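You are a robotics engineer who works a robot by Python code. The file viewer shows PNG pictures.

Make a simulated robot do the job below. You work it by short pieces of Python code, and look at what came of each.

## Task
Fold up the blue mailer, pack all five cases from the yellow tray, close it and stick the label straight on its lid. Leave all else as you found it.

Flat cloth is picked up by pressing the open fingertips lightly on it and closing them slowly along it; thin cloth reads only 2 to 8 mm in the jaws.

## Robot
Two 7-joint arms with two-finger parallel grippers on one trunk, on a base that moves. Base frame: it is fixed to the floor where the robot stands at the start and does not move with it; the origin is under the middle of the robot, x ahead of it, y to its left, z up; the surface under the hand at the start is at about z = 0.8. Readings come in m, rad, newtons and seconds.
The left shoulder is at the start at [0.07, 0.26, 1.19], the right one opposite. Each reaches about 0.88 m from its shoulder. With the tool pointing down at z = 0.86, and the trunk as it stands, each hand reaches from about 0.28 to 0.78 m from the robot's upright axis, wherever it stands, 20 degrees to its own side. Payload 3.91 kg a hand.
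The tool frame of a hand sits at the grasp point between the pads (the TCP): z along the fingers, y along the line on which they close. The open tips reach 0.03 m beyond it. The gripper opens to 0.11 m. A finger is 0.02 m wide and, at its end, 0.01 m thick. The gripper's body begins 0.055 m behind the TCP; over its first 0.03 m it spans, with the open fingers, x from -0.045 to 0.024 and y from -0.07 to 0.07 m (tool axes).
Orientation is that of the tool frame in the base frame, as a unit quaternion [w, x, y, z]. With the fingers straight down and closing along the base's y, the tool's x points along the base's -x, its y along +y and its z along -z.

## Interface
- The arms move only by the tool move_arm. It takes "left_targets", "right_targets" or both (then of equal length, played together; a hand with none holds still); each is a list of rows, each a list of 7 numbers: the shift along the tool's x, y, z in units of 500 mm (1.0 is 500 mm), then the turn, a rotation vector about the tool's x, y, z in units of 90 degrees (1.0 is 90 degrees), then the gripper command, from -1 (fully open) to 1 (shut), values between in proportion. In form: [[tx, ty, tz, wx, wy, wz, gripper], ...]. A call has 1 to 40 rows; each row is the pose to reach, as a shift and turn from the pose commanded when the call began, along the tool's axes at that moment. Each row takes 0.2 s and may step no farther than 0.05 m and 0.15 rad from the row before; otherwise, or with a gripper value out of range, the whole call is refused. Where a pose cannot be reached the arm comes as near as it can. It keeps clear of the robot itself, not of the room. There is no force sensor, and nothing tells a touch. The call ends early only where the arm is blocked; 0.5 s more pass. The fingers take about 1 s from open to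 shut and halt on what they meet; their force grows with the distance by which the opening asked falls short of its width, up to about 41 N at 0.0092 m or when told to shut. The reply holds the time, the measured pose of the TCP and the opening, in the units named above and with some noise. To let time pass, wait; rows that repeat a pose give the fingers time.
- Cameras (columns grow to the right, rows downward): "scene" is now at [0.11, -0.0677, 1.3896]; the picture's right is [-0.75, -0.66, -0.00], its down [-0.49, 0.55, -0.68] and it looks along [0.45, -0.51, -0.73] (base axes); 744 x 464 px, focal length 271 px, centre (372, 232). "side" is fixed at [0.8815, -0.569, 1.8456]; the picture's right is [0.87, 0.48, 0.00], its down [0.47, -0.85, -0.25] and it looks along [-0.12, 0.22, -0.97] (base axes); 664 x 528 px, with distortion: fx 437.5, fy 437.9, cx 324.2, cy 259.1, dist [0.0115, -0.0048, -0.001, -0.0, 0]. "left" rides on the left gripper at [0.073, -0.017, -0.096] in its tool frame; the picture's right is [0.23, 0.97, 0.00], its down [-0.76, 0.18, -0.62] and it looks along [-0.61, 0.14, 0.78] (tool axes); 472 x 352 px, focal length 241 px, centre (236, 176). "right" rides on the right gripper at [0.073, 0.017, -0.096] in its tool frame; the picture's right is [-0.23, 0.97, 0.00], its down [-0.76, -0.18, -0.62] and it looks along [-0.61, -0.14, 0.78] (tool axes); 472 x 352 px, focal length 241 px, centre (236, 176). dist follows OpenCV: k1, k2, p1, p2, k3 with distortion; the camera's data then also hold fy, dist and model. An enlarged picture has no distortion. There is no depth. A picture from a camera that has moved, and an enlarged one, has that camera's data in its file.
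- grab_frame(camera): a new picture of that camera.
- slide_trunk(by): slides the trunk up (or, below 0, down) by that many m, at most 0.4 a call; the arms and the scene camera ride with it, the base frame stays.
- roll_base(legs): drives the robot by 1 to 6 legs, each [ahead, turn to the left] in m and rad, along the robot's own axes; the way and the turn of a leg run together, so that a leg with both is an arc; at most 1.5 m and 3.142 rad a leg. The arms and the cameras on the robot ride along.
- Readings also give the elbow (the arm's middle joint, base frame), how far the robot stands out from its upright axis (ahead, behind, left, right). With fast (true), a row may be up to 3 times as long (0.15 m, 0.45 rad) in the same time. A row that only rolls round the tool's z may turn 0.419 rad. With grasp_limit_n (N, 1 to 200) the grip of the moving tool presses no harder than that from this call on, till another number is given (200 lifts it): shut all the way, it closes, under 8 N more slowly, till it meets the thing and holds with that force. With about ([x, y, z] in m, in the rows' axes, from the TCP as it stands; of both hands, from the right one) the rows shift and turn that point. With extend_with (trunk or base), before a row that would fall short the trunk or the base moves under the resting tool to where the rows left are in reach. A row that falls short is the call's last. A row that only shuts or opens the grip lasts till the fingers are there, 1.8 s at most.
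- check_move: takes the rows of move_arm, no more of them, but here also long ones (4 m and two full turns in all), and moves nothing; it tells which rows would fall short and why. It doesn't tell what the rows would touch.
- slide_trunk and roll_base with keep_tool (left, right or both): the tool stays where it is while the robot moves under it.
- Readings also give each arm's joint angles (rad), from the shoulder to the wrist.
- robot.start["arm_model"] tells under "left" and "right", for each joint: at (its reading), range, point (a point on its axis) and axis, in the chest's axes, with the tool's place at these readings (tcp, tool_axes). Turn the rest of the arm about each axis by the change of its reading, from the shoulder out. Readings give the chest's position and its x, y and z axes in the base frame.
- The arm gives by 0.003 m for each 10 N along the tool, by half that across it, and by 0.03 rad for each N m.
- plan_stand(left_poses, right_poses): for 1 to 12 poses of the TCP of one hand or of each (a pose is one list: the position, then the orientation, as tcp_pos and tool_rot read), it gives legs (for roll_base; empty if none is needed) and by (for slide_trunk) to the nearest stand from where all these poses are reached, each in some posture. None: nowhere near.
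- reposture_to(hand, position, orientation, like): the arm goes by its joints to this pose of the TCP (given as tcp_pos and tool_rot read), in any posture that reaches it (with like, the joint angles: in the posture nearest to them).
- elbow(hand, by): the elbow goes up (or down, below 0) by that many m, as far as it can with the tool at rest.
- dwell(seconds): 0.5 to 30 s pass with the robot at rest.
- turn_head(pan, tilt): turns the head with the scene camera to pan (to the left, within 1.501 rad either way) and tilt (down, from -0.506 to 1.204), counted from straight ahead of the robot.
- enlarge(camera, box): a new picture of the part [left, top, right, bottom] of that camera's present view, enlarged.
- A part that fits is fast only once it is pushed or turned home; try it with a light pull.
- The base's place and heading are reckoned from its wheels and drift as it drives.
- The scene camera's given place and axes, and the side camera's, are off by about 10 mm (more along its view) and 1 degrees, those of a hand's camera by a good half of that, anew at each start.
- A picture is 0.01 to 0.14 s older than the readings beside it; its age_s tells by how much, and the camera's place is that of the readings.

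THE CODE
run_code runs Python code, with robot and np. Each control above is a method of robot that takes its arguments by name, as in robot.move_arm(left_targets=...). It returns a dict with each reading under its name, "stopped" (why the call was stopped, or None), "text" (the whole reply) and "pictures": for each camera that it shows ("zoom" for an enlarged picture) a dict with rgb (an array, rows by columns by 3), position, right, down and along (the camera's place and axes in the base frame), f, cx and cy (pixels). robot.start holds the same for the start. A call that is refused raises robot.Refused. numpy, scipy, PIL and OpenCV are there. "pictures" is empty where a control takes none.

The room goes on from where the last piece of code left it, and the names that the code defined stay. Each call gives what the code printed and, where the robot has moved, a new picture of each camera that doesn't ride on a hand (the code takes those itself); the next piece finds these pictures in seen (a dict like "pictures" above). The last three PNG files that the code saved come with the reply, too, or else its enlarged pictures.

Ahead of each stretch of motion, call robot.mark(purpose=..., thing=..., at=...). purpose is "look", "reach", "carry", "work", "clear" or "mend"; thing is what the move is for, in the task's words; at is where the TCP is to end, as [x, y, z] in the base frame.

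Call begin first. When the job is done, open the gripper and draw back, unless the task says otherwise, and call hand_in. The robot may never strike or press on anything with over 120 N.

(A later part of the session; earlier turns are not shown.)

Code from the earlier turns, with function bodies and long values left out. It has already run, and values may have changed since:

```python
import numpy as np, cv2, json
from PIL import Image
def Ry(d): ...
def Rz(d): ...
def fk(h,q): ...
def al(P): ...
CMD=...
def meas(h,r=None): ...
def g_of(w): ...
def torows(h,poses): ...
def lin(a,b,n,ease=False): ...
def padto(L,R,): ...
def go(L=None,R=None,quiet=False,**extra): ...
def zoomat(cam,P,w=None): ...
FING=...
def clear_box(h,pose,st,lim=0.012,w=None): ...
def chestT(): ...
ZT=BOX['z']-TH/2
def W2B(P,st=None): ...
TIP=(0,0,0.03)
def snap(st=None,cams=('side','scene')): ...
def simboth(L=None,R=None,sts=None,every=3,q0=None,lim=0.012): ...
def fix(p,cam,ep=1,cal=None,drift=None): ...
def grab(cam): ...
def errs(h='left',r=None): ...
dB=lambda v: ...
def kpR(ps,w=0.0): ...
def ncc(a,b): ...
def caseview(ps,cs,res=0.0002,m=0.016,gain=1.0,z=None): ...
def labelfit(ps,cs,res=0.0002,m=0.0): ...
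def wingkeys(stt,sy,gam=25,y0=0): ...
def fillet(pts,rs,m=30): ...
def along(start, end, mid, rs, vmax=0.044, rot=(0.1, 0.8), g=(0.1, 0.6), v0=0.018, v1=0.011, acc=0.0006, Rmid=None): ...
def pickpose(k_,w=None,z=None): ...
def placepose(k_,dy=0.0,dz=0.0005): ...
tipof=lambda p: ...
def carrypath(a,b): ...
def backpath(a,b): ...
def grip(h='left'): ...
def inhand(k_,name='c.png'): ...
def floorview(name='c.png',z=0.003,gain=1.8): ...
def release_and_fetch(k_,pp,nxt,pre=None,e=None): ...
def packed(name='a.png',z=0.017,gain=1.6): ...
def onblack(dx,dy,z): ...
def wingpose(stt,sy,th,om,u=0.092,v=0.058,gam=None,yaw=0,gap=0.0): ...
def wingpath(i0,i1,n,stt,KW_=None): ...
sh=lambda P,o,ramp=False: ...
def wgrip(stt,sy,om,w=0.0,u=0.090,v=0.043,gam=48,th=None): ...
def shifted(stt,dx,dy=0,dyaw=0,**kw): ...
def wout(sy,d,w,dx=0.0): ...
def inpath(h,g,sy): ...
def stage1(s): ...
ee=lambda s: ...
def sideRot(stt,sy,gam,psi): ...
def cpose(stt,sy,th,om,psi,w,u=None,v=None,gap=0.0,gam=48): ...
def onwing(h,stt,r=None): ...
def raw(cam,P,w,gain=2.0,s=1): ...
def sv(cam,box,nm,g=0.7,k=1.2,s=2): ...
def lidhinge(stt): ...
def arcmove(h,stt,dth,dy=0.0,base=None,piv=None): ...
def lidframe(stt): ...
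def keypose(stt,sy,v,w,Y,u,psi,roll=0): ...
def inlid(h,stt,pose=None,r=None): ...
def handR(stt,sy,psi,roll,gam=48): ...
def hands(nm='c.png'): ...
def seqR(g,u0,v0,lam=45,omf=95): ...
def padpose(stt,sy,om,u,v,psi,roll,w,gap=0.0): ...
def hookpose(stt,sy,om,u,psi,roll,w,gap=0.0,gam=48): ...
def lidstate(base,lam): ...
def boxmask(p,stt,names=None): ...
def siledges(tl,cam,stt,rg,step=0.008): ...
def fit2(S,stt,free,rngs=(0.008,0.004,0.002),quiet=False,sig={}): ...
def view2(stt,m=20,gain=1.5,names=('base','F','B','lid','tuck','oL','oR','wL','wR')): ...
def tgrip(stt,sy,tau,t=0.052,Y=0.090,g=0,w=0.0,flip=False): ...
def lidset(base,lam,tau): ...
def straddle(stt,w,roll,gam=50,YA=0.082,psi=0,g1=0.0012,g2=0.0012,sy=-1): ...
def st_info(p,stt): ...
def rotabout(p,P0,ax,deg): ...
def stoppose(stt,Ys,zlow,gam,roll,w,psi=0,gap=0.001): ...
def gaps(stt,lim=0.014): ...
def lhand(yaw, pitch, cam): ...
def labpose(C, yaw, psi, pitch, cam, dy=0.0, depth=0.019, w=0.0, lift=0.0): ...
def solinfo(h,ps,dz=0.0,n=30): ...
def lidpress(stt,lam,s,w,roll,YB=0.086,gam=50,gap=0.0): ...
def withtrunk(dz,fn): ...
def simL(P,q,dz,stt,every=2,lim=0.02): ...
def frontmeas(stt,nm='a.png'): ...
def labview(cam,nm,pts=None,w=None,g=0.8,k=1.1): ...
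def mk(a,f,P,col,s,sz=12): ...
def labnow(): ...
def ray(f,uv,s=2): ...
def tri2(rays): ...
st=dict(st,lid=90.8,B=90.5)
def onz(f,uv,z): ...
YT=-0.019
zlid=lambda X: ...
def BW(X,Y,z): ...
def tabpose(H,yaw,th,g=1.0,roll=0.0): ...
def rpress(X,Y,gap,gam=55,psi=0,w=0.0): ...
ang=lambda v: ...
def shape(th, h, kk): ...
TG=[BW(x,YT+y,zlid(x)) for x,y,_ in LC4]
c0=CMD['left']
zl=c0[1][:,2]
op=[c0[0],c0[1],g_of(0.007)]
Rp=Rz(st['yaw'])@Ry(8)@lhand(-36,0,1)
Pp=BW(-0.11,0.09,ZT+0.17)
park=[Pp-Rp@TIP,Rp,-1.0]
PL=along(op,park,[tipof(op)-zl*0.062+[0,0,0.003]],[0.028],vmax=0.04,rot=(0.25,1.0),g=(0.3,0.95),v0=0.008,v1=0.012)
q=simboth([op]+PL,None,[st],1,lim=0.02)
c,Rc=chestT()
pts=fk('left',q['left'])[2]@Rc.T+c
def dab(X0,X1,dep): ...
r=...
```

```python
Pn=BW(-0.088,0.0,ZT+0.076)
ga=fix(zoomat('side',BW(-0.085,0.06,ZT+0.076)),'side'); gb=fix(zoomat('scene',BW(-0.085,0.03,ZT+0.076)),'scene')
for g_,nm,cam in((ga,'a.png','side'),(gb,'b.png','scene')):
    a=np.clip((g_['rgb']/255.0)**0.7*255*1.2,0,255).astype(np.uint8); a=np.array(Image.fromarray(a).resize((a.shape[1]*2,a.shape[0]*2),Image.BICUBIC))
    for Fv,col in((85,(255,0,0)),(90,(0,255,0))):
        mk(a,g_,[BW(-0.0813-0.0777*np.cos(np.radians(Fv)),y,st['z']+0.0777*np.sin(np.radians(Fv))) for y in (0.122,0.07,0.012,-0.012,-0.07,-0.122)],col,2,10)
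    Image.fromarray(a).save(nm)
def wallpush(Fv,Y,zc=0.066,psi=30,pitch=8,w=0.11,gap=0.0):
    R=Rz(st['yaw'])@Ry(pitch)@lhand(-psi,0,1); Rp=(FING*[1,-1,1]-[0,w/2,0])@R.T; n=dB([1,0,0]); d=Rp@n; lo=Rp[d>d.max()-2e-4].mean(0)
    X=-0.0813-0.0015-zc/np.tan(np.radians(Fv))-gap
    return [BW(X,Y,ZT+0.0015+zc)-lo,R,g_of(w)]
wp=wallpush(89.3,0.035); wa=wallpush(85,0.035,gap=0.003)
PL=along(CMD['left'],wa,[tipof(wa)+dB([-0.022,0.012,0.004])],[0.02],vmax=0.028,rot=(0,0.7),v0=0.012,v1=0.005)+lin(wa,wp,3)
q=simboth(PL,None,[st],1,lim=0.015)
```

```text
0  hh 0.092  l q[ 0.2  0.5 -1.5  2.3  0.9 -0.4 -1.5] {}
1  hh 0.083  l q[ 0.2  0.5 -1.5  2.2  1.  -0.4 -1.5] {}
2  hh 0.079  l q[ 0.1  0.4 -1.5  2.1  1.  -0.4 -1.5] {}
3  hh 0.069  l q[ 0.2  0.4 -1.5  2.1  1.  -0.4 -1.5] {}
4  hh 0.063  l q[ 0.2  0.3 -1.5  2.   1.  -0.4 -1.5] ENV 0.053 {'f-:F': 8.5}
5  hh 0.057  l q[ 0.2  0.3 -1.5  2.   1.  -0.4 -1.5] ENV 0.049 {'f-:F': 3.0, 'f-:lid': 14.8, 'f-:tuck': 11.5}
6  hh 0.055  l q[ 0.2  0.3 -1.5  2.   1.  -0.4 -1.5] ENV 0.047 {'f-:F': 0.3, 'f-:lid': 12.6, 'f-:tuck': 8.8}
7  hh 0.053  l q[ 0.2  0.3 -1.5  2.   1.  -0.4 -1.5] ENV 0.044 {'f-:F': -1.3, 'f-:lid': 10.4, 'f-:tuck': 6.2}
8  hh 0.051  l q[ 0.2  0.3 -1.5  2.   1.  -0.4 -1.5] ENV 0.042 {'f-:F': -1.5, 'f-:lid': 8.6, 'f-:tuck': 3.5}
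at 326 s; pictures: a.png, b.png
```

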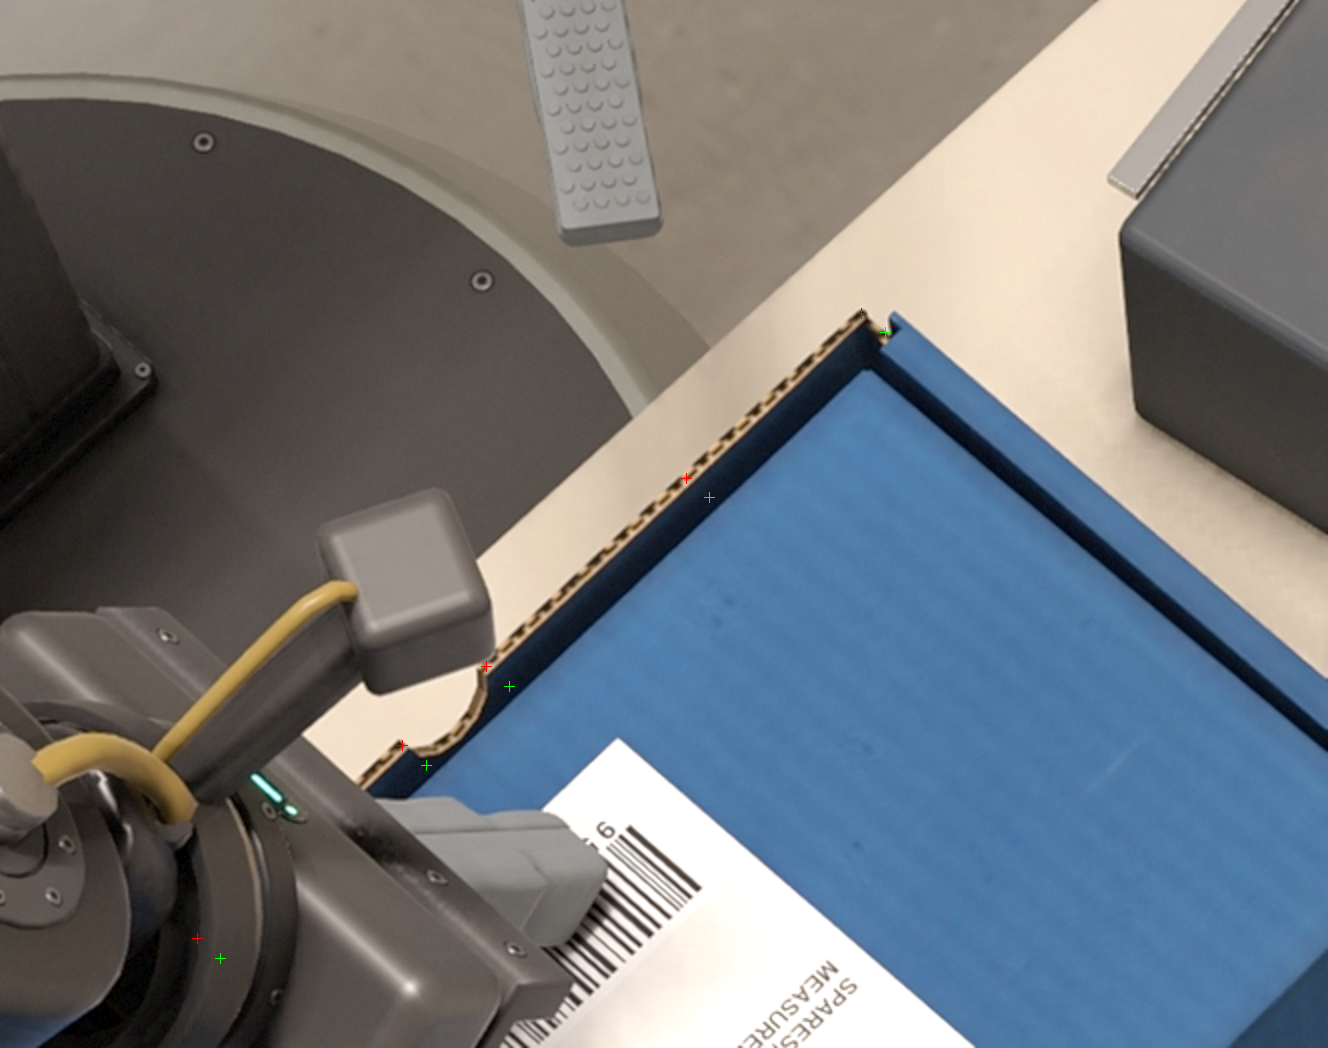

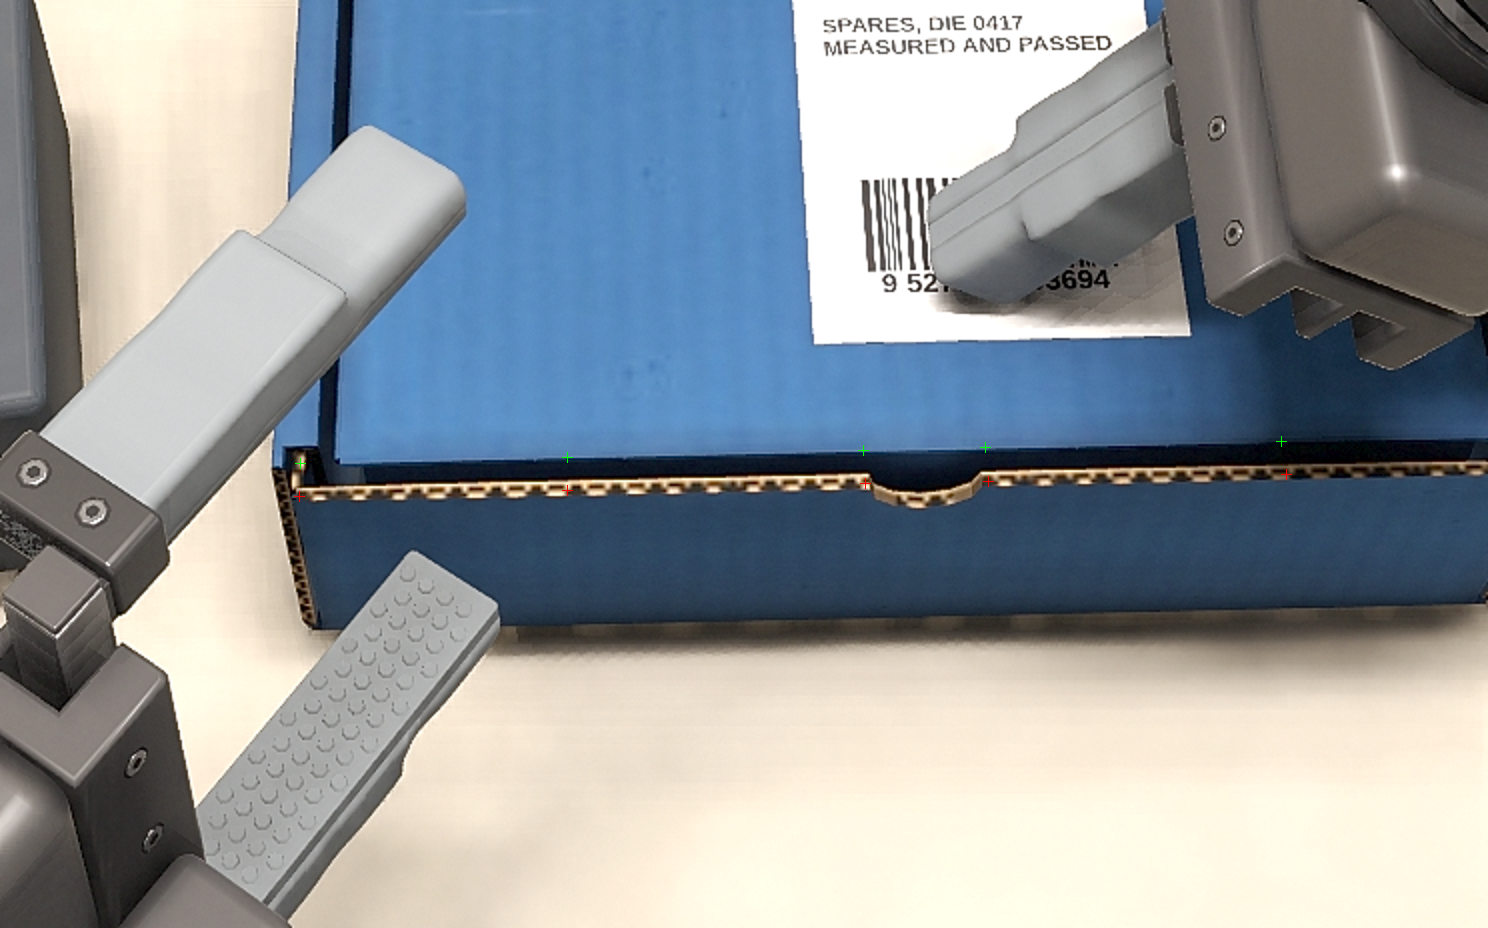

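```python
OL=dB([0.0035,-0.0005,-0.001])
wp=sh([wallpush(89.3,0.035)],OL)[0]; wa=sh([wallpush(85,0.035,gap=0.003)],OL)[0]
PL=along(CMD['left'],wa,[tipof(wa)+dB([-0.024,0.012,0.004])],[0.02],vmax=0.028,rot=(0,0.7),v0=0.012,v1=0.005)+lin(wa,wp,2)
t=robot.check_move(left_targets=torows('left',PL))['text']; print(t)
def wallview():
    ga=fix(zoomat('side',BW(-0.085,0.06,ZT+0.076)),'side'); gb=fix(zoomat('scene',BW(-0.085,0.0,ZT+0.076)),'scene')
    for g_,nm in((ga,'a.png'),(gb,'b.png')):
        a=np.clip((g_['rgb']/255.0)**0.7*255*1.2,0,255).astype(np.uint8); a=np.array(Image.fromarray(a).resize((a.shape[1]*2,a.shape[0]*2),Image.BICUBIC))
        for Fv,col in((85,(255,0,0)),(90,(0,255,0))):
            mk(a,g_,[BW(-0.0813-0.0777*np.cos(np.radians(Fv)),y,st['z']+0.0777*np.sin(np.radians(Fv))) for y in (0.122,0.07,0.012,-0.012,-0.07,-0.122)],col,2,10)
        Image.fromarray(a).save(nm)
if 'every row' in t:
    robot.mark(purpose='mend',thing='blue mailer',at=[float(x) for x in wp[0]-OL])
    r=go(PL,None,quiet=True); print(r['stopped'],errs('left'),errs('right'))
    wallview(); hands()
```

```text
every row is in reach
None [328.2   -4.66  -0.3    0.54  -0.39   0.34  -0.22] [328.2   -1.34   0.2    4.09   0.62  -0.36  -0.27]
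at 328 s; pictures: scene, side, a.png, b.png, c.png
```

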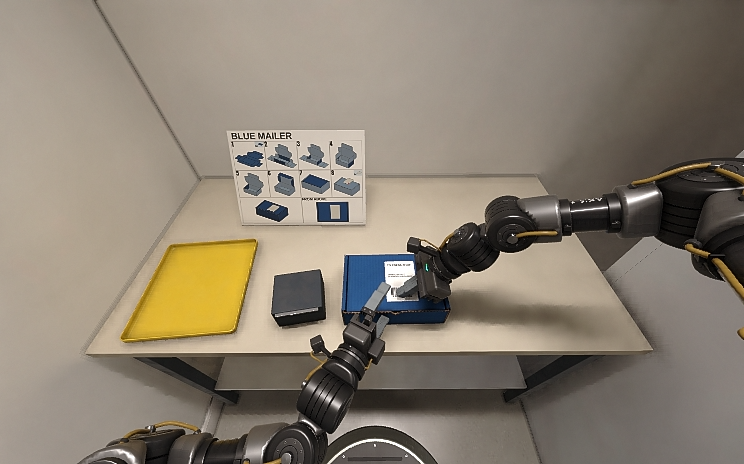

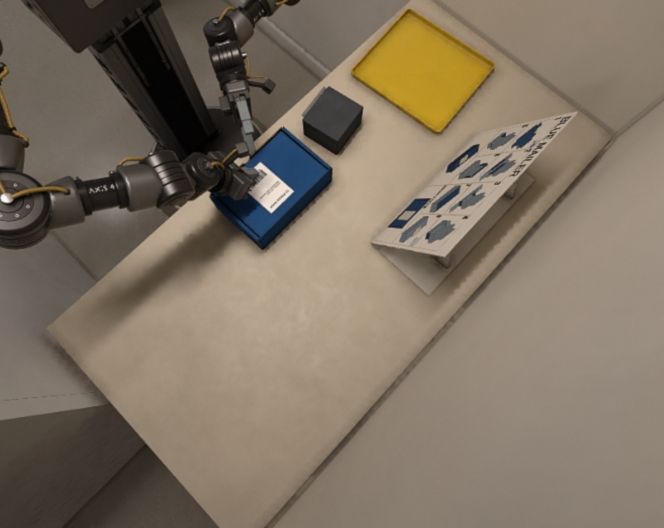

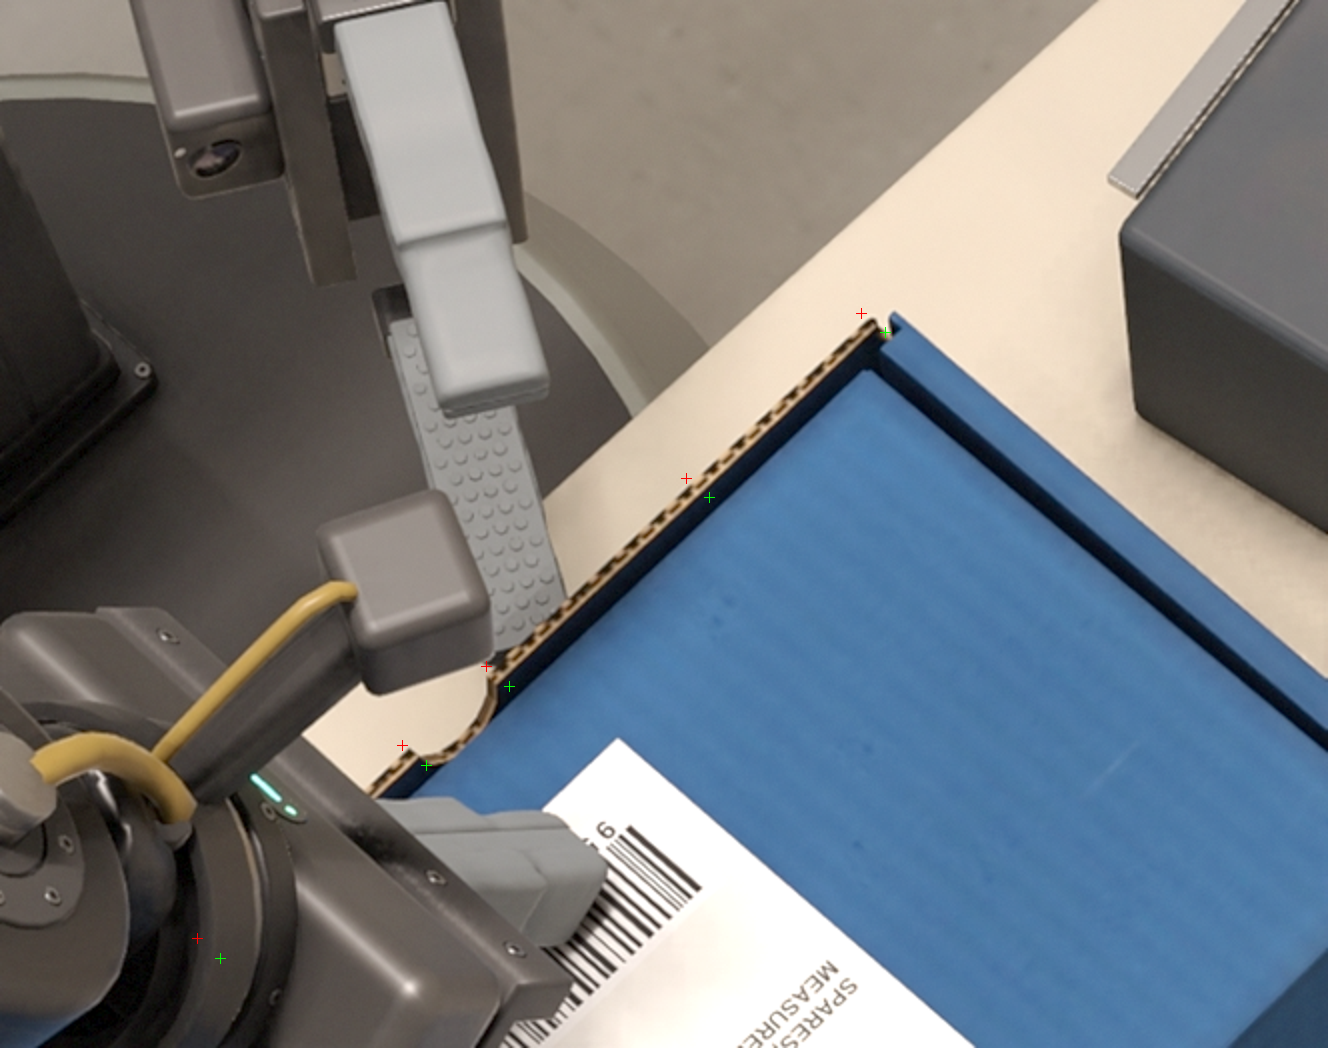

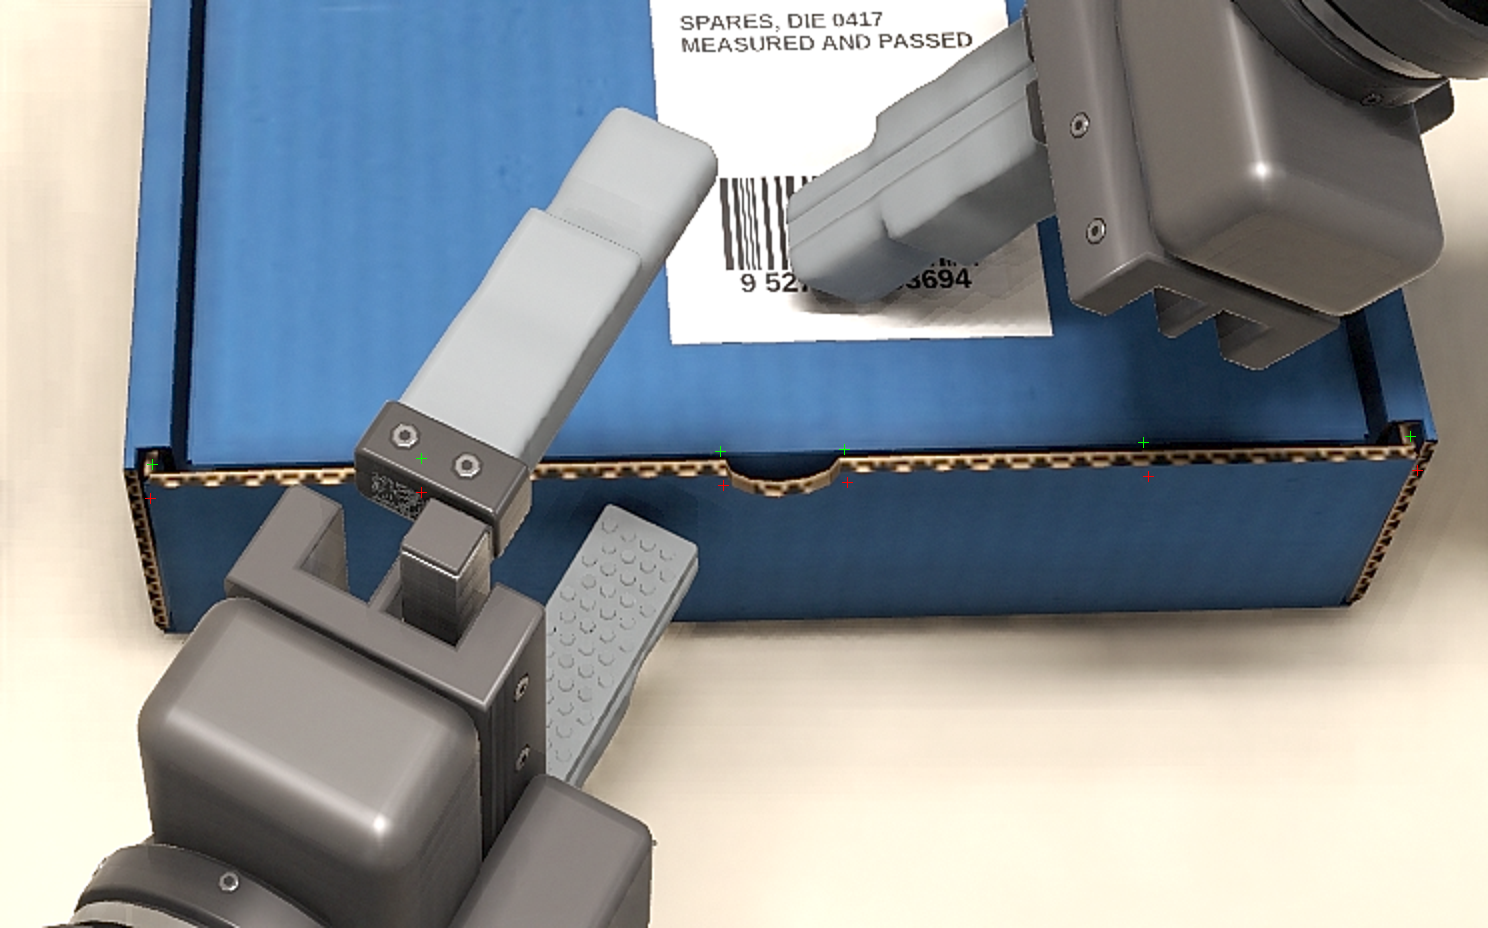

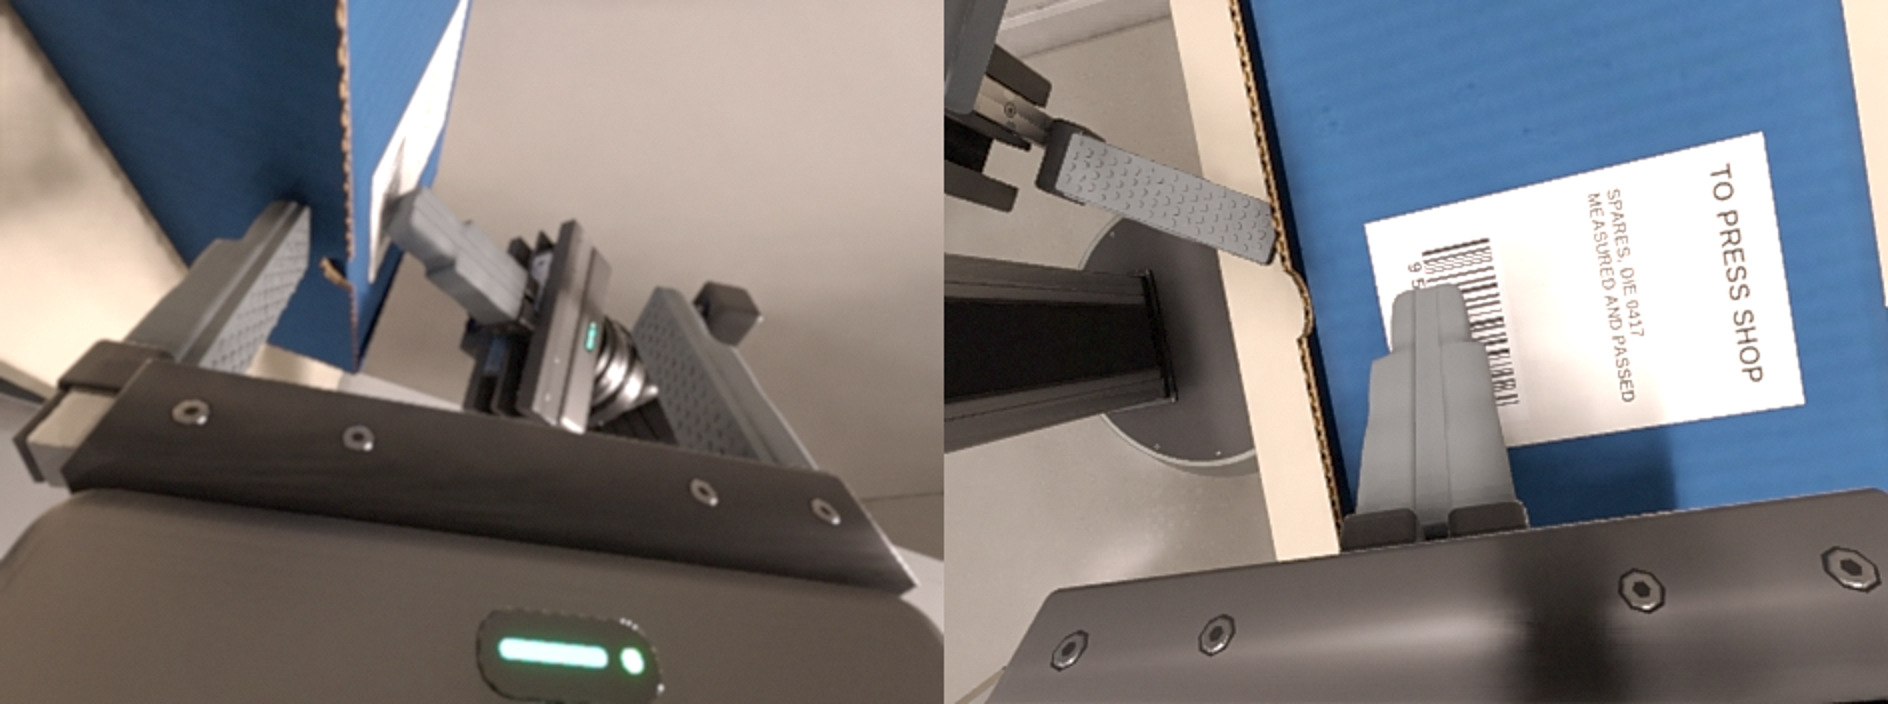

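```python
wp2=sh([CMD['left']],dB([0.0026,0,0]))[0]
robot.mark(purpose='mend',thing='blue mailer',at=[float(x) for x in wp2[0]-OL])
r=go([wp2],None,quiet=True); print(r['stopped'],errs('left'),errs('right'))
wallview()
Pp=BW(-0.135,0.11,ZT+0.165); Rp=Rz(st['yaw'])@Ry(4)@lhand(-38,0,1); park=[Pp-Rp@TIP,Rp,-1.0]
PL=along(CMD['left'],park,[tipof(CMD['left'])+dB([-0.04,0.012,0.0])],[0.025],vmax=0.035,rot=(0.2,1.0),v0=0.008,v1=0.012)
Rr=CMD['right'][1]; Pr=BW(-0.01,-0.15,ZT+0.19); rpark=[Pr-Rr@TIP,Rr,-1.0]
PR=along(CMD['right'],rpark,[tipof(CMD['right'])+[0,0,0.05]],[0.04],vmax=0.04,g=(0.12,0.9),v0=0.008,v1=0.012)
q=simboth(PL,PR,[st],1,lim=0.015)
c,Rc=chestT()
for h in q: pts=fk(h,q[h])[2]@Rc.T+c; print(h,np.round(al(pts[3]),2),round(pts[3][2],2),np.round(al(pts[4]),2),round(pts[4][2],2))
```

```text
None [328.7   -5.61   0.11   1.34  -0.47   0.29  -0.4 ] [328.7   -1.34   0.2    4.09   0.62  -0.36  -0.27]
0  hh 0.061  l q[ 0.2  0.3 -1.5  2.   1.  -0.4 -1.5] ENV 0.046 {'f-:F': 1.4, 'f-:lid': 13.9, 'f-:tuck': 9.7} r q[ 1.4  0.5 -2.   1.9 -0.6 -0.  -1.9] {'f+:lid': 8.4, 'f-:lid': 8.6}
1  hh 0.077  l q[ 0.2  0.4 -1.5  2.1  1.  -0.3 -1.5] {} r q[ 1.5  0.6 -2.   1.9 -0.6 -0.  -1.9] {}
2  hh 0.112  l q[ 0.2  0.5 -1.5  2.2  1.  -0.3 -1.5] {} r q[ 1.6  0.6 -2.   1.9 -0.6  0.  -1.9] {}
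3  hh 0.155  l q[ 0.2  0.6 -1.5  2.2  0.9 -0.3 -1.5] {} r q[ 1.6  0.7 -2.   1.9 -0.6  0.1 -1.9] {}
4  hh 0.194  l q[ 0.2  0.6 -1.5  2.3  0.9 -0.3 -1.5] {} r q[ 1.6  0.8 -2.   1.9 -0.7  0.2 -2. ] {}
5  hh 0.225  l q[ 0.2  0.7 -1.5  2.3  0.9 -0.2 -1.4] {} r q[ 1.7  0.8 -2.   1.9 -0.7  0.2 -2. ] {}
6  hh 0.241  l q[ 0.2  0.7 -1.5  2.3  0.9 -0.2 -1.4] {} r q[ 1.7  0.8 -2.   1.9 -0.7  0.3 -2. ] WALL -0.652 {}
7  hh 0.253  l q[ 0.2  0.7 -1.5  2.3  0.9 -0.2 -1.4] {} r q[ 1.7  0.9 -2.   1.9 -0.7  0.3 -2.1] WALL -0.658 {}
left [0.22 0.42] 0.98 [0.23 0.19] 0.96
right [ 0.43 -0.58] 1.31 [ 0.58 -0.41] 1.24
at 329 s; pictures: scene, side, a.png, b.png
```

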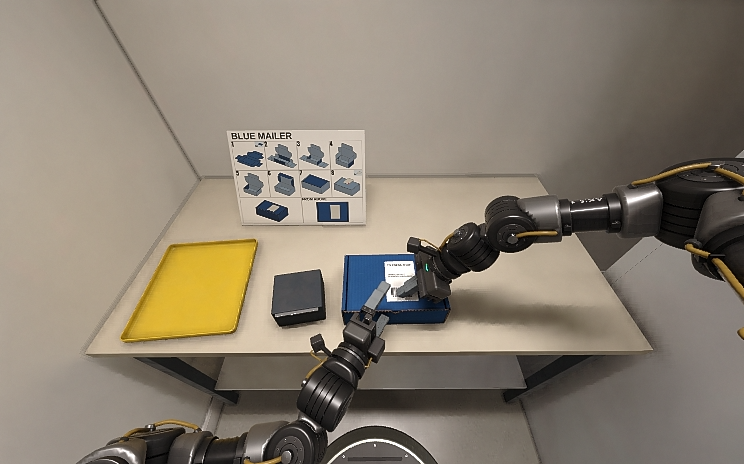

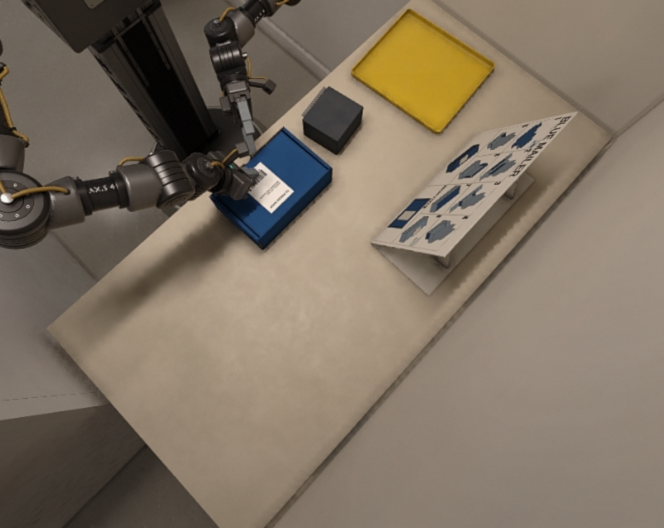

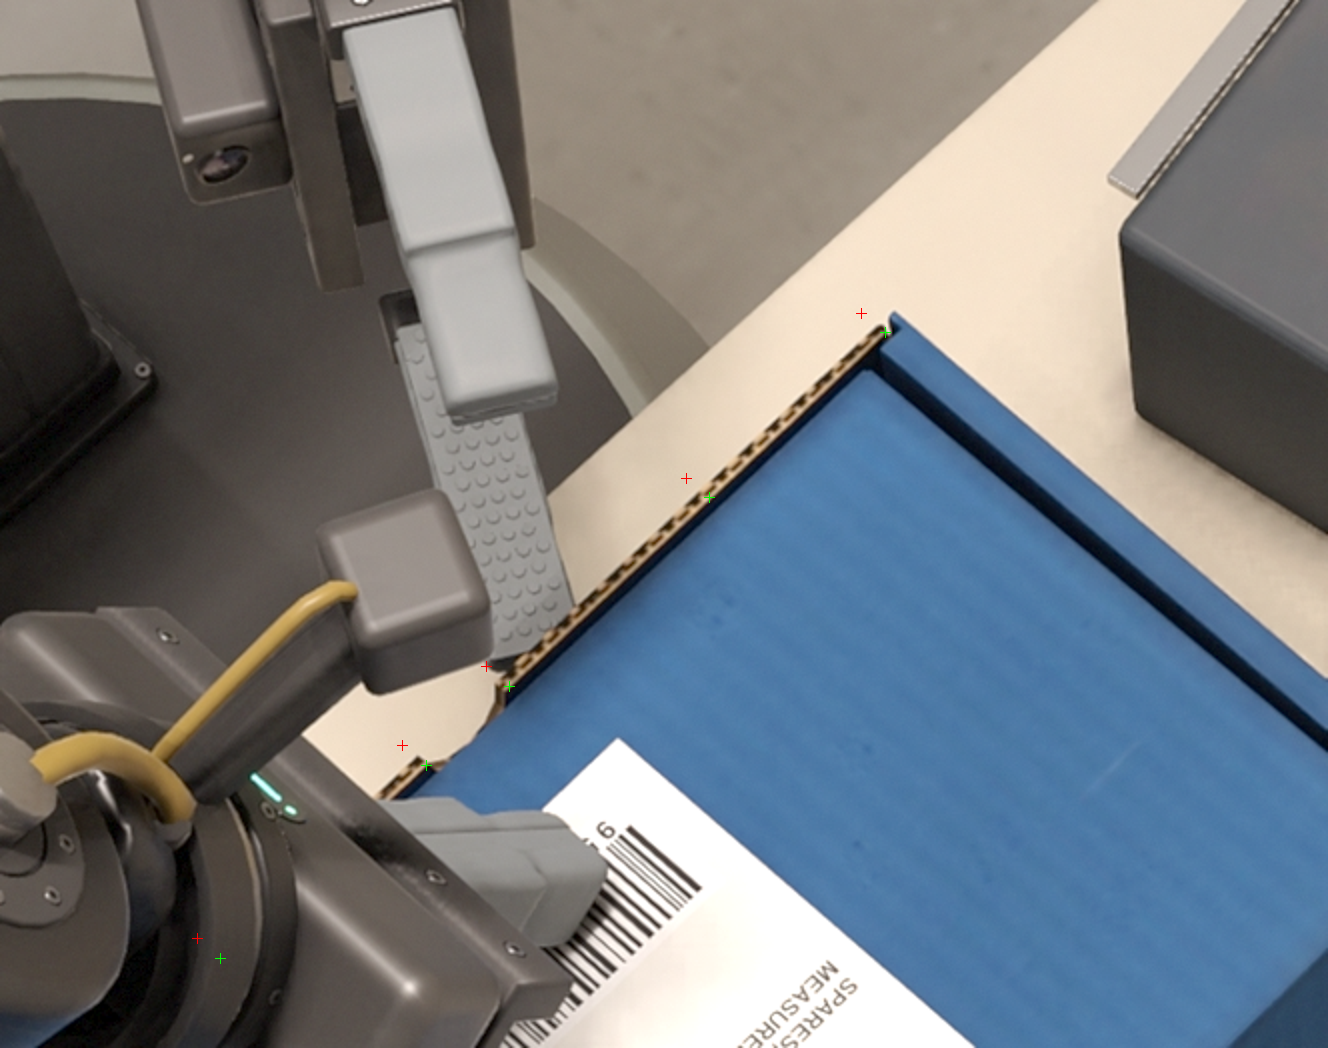

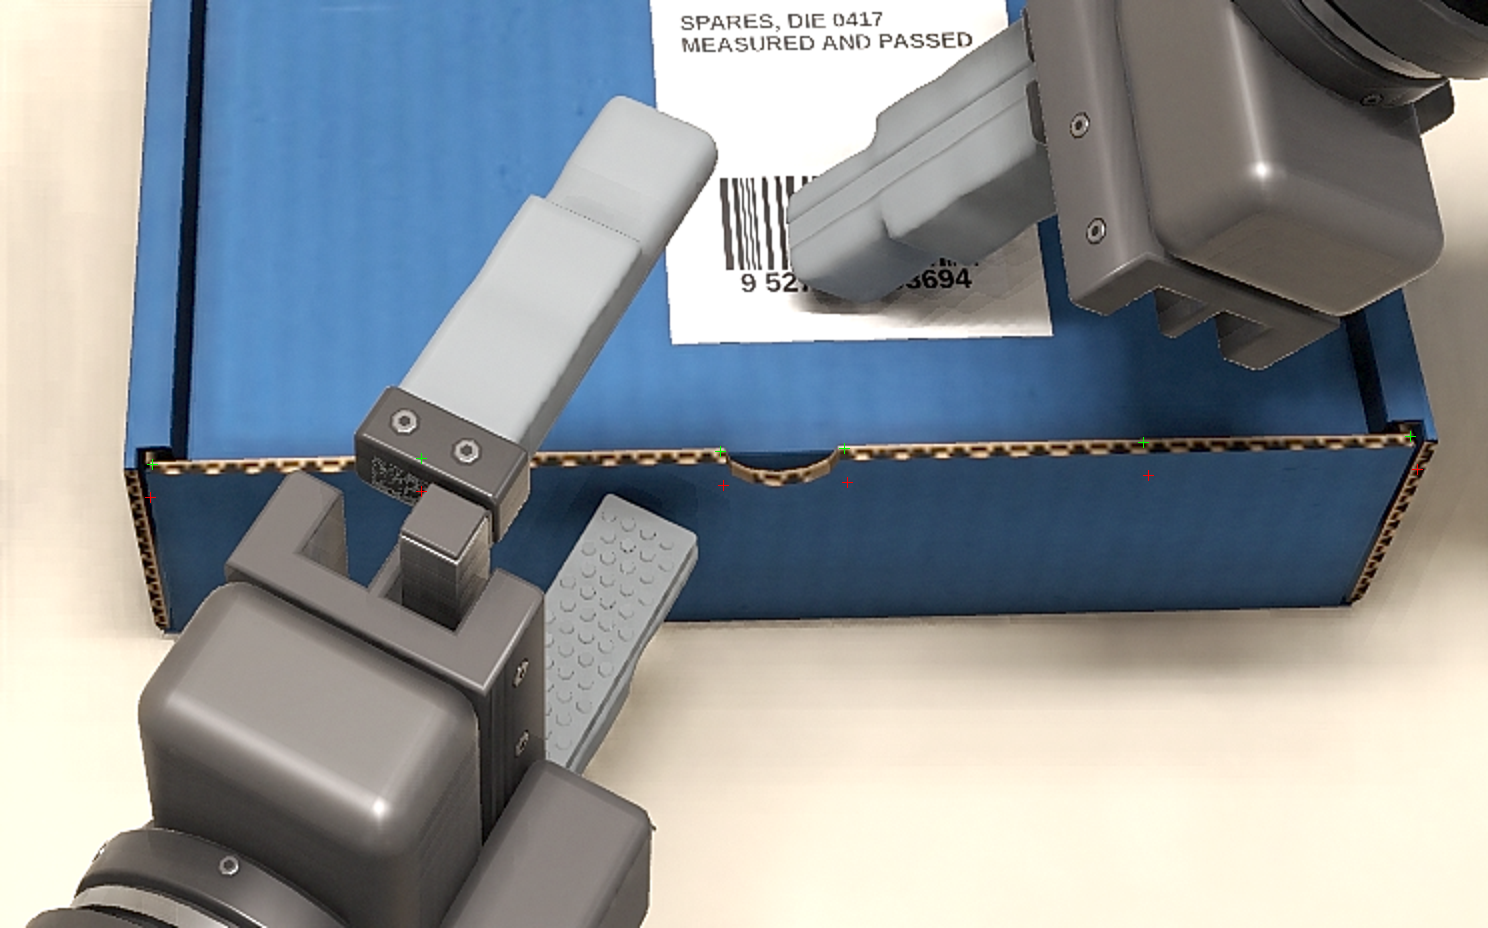

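```python
Pr=BW(-0.01,-0.14,ZT+0.185); rpark=[Pr-Rr@TIP,Rr,-1.0]
PR=along(CMD['right'],rpark,[tipof(CMD['right'])+[0,0,0.05]],[0.04],vmax=0.04,g=(0.12,0.9),v0=0.008,v1=0.012)
t=robot.check_move(left_targets=torows('left',padto(PL,PR)[0]),right_targets=torows('right',padto(PL,PR)[1]))['text']; print(t)
if 'every row' in t:
    robot.mark(purpose='clear',thing='blue mailer',at=[float(x) for x in rpark[0]])
    r=go(PL,PR,quiet=True); print(r['stopped'],r['left_gripper_width'],r['right_gripper_width'],errs('left'),errs('right'))
    ga=fix(sv('side',[205,122,340,252],'a.png',0.7,1.2),'side'); gb=fix(sv('scene',[335,245,459,330],'b.png',0.7,1.1),'scene'); hands()
```

```text
every row is in reach
None 0.1097 0.1101 [331.3   -3.85   1.14   1.67  -0.31   0.05  -0.24] [331.3   -0.87  -0.18  -0.46   0.59  -0.05   0.34]
at 331 s; pictures: scene, side, a.png, b.png, c.png
```

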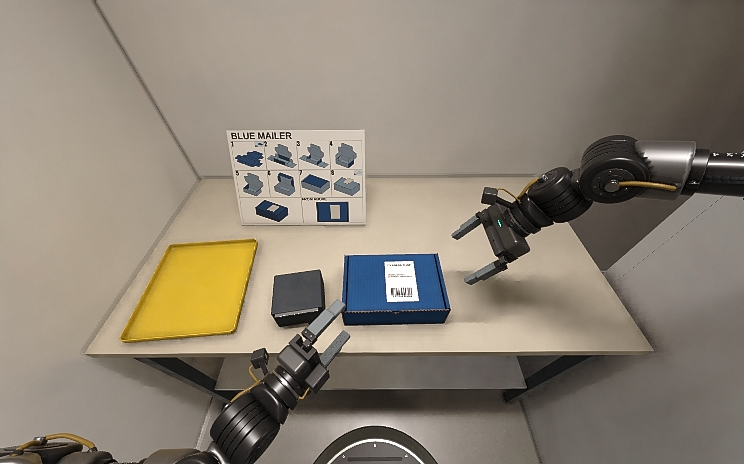

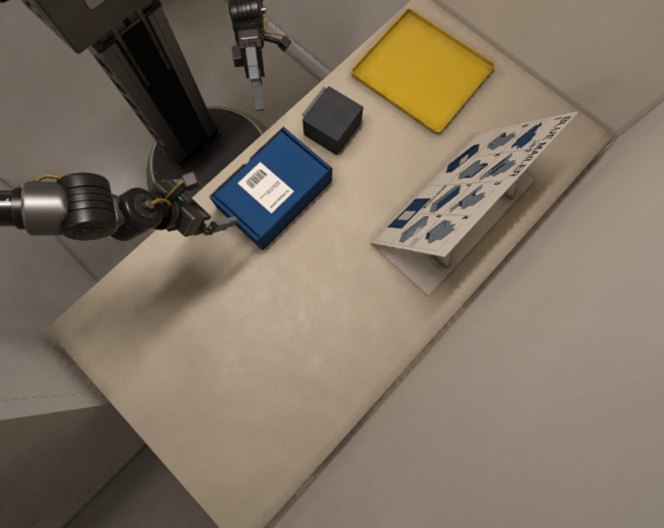

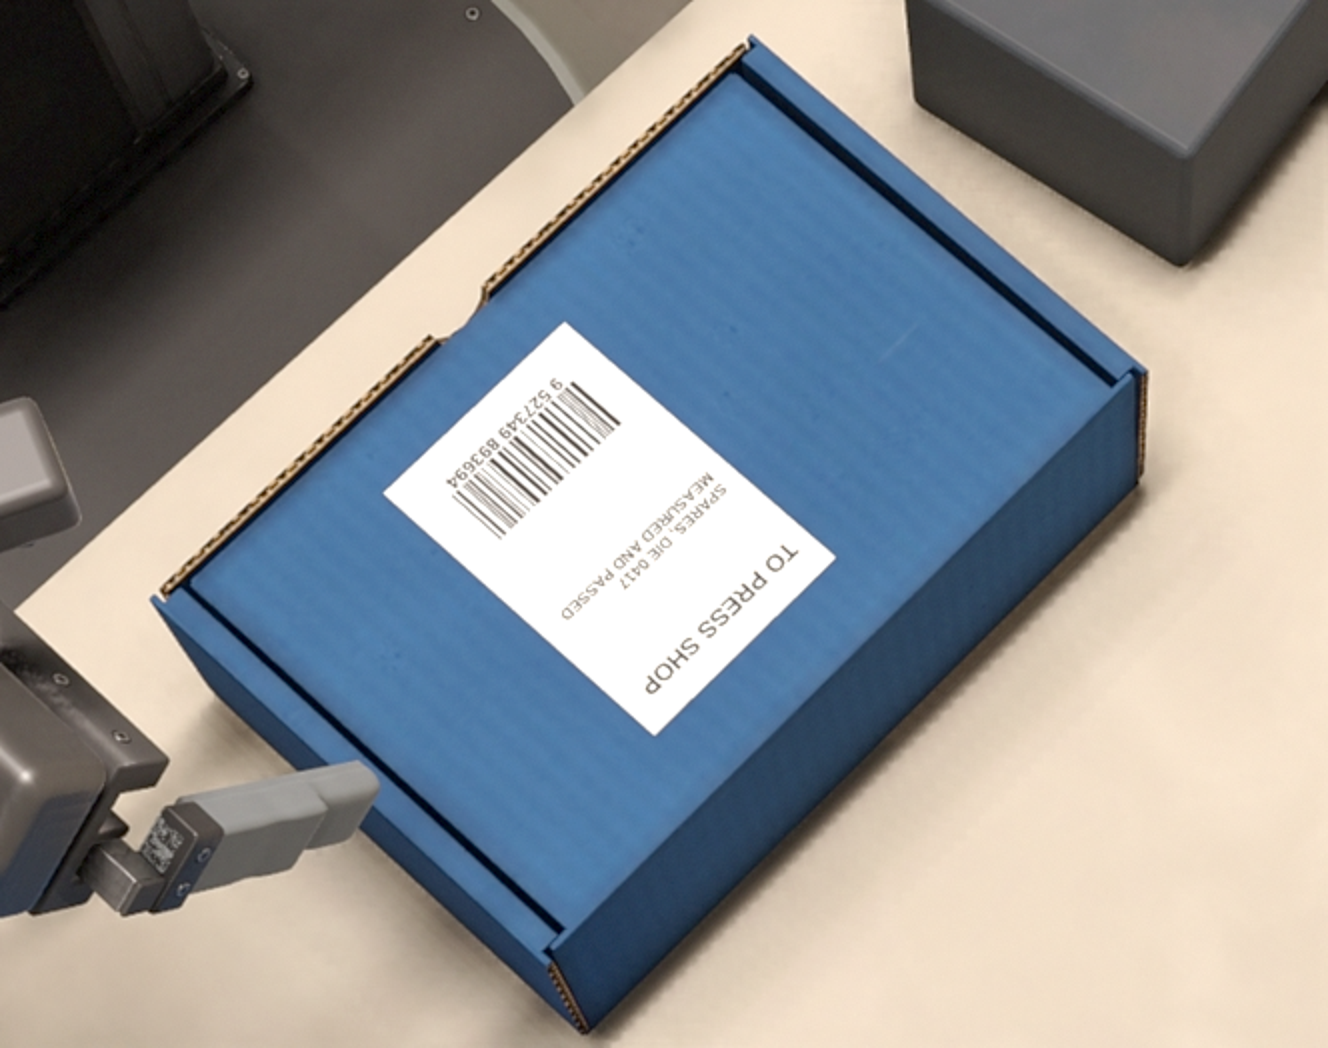

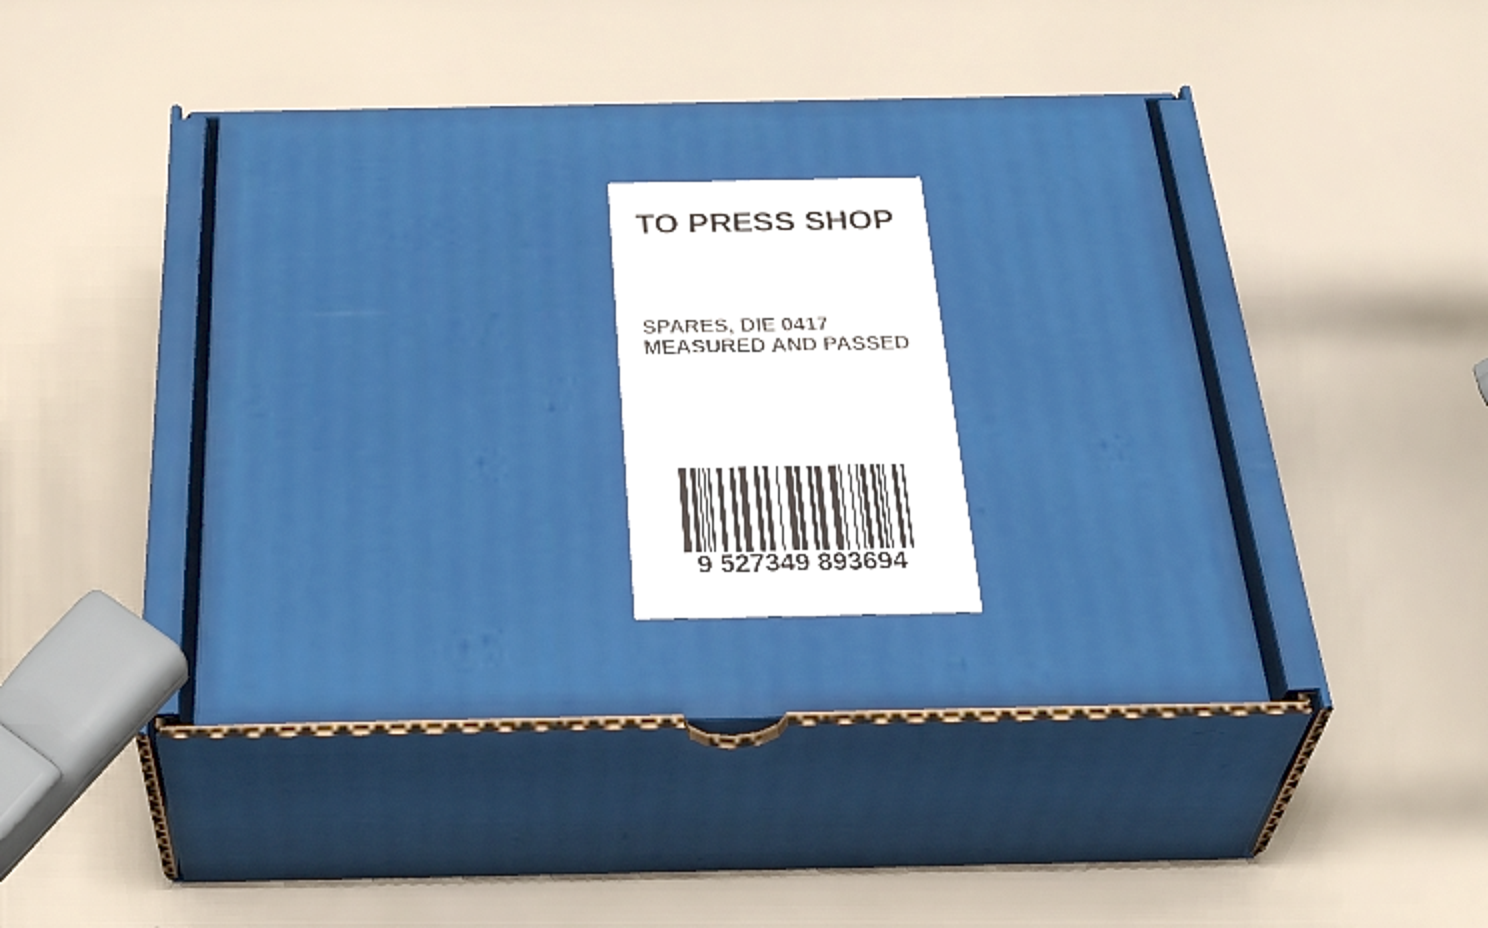

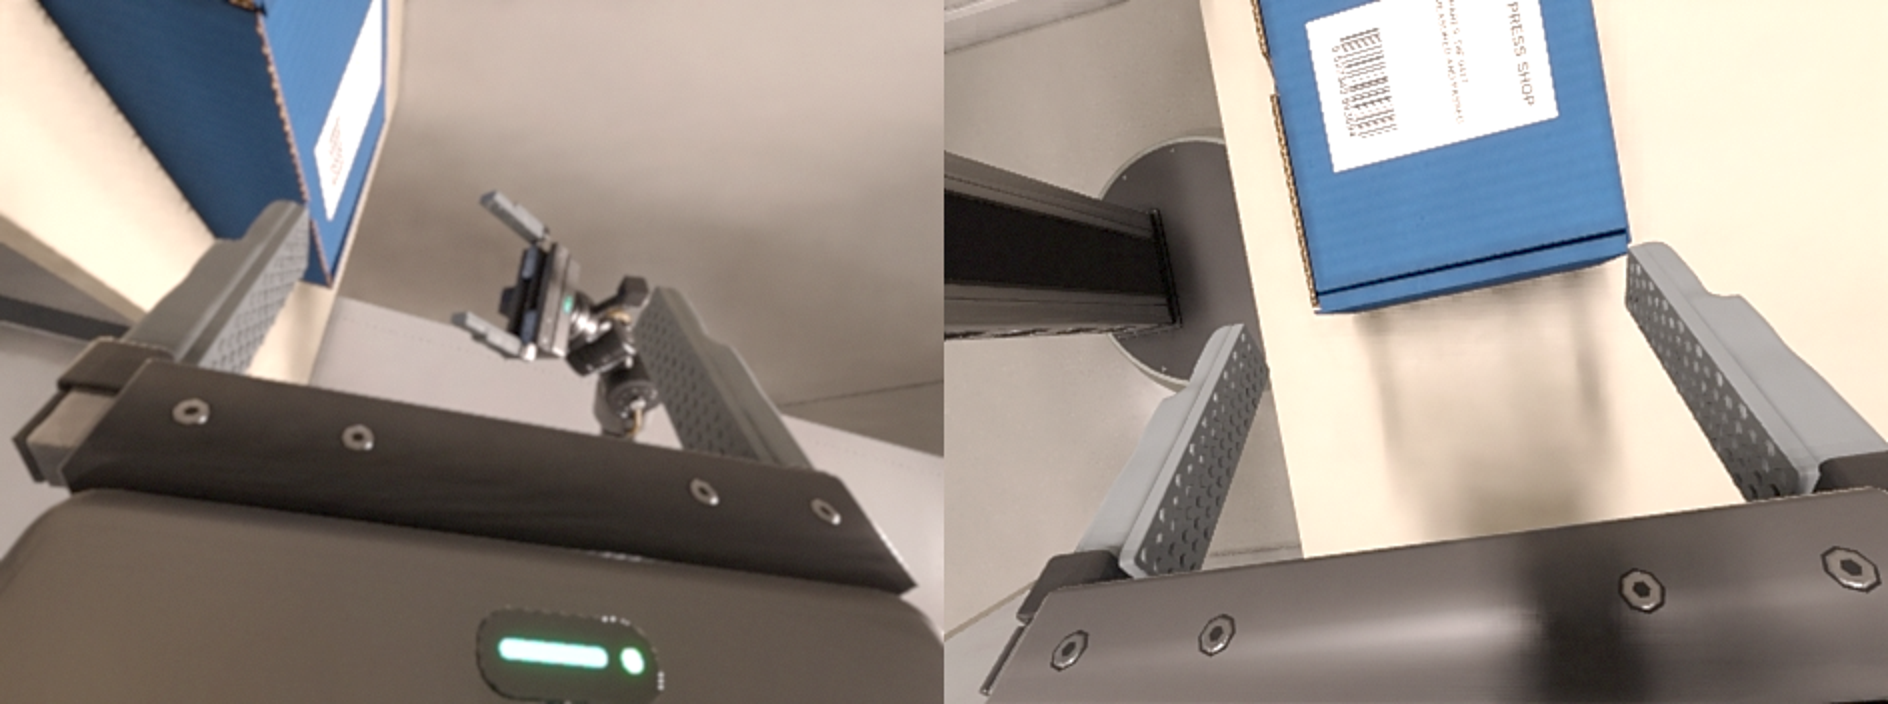

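```python
obs={'TL':((836,557),(608,183)),'TR':((655,736),(920,177)),'BR':((383,493),(983,612)),'BL':((564,321),(636,620))}; Q={}
for k,(ua,ub) in obs.items():
    P,e=tri2([ray(ga,ua),ray(gb,ub)]); Q[k]=P; b=W2B(P); print(k,np.round(b*1e3,1),'over lid %.1f'%((P[2]-zlid(b[0]))*1e3),np.round(e,4))
print('label against box, deg:',np.round(np.array([ang(Q['TL']-Q['TR'])-90,ang(Q['BL']-Q['BR'])-90,ang(Q['TL']-Q['BL']),ang(Q['TR']-Q['BR'])])-st['yaw'],2))
s2=fit2(snap(st),dict(st,F=89),['x','y','yaw','F','B','oL','oR'],rngs=(0.004,0.002))
for h in CMD: print(h,min(clear_box(h,list(meas(h))+[-1.0],s2,0.2).items(),key=lambda kv:kv[1]))
a=robot.start['pictures']['side']['rgb']; b=grab('side')['rgb']
Image.fromarray(np.hstack([a,b,((a.astype(int)+b)//2).astype(np.uint8)])).save('a.png')
sv('left',[110,0,240,150],'b.png',0.8,1.1,3);
```

```text
TL [56.5 19.5 80.6] over lid 0.9 [0.0005 0.0005]
TR [ 56.6 -56.7  80.4] over lid 0.6 [0.0006 0.0006]
BR [-57.8 -56.5  77.6] over lid 0.7 [0.0004 0.0004]
BL [-57.8  19.6  77.6] over lid 0.8 [0.0002 0.0002]
label against box, deg: [ 0.04  0.04 -0.06 -0.09]
{'si:base': (122, -1.0), 'si:F': (83, -0.1), 'si:B': (95, 0.8), 'si:oL': (55, -0.4), 'si:oR': (56, 0.2), 'si:sL': (37, 1.6), 'sc:base': (64, -1.3), 'sc:F': (77, 0.7), 'sc:B': (60, -1.8), 'sc:lid': (56, 0.2), 'sc:tuck': (35, -2.1), 'sc:oL': (52, -1.5), 'sc:oR': (56, -1.3), 'sc:sL': (34, 0.2), 'sc:sR': (38, 0.6)} med mm 0.87 {'x': 0.5579, 'y': -0.2459, 'yaw': -13.8687, 'F': 89.2114, 'B': 90.6505, 'oL': 88.2423, 'oR': 89.4398}
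left ('f-:F', 58.2)
right ('f+:sR', 99.9)
at 331 s; pictures: a.png, b.png
```

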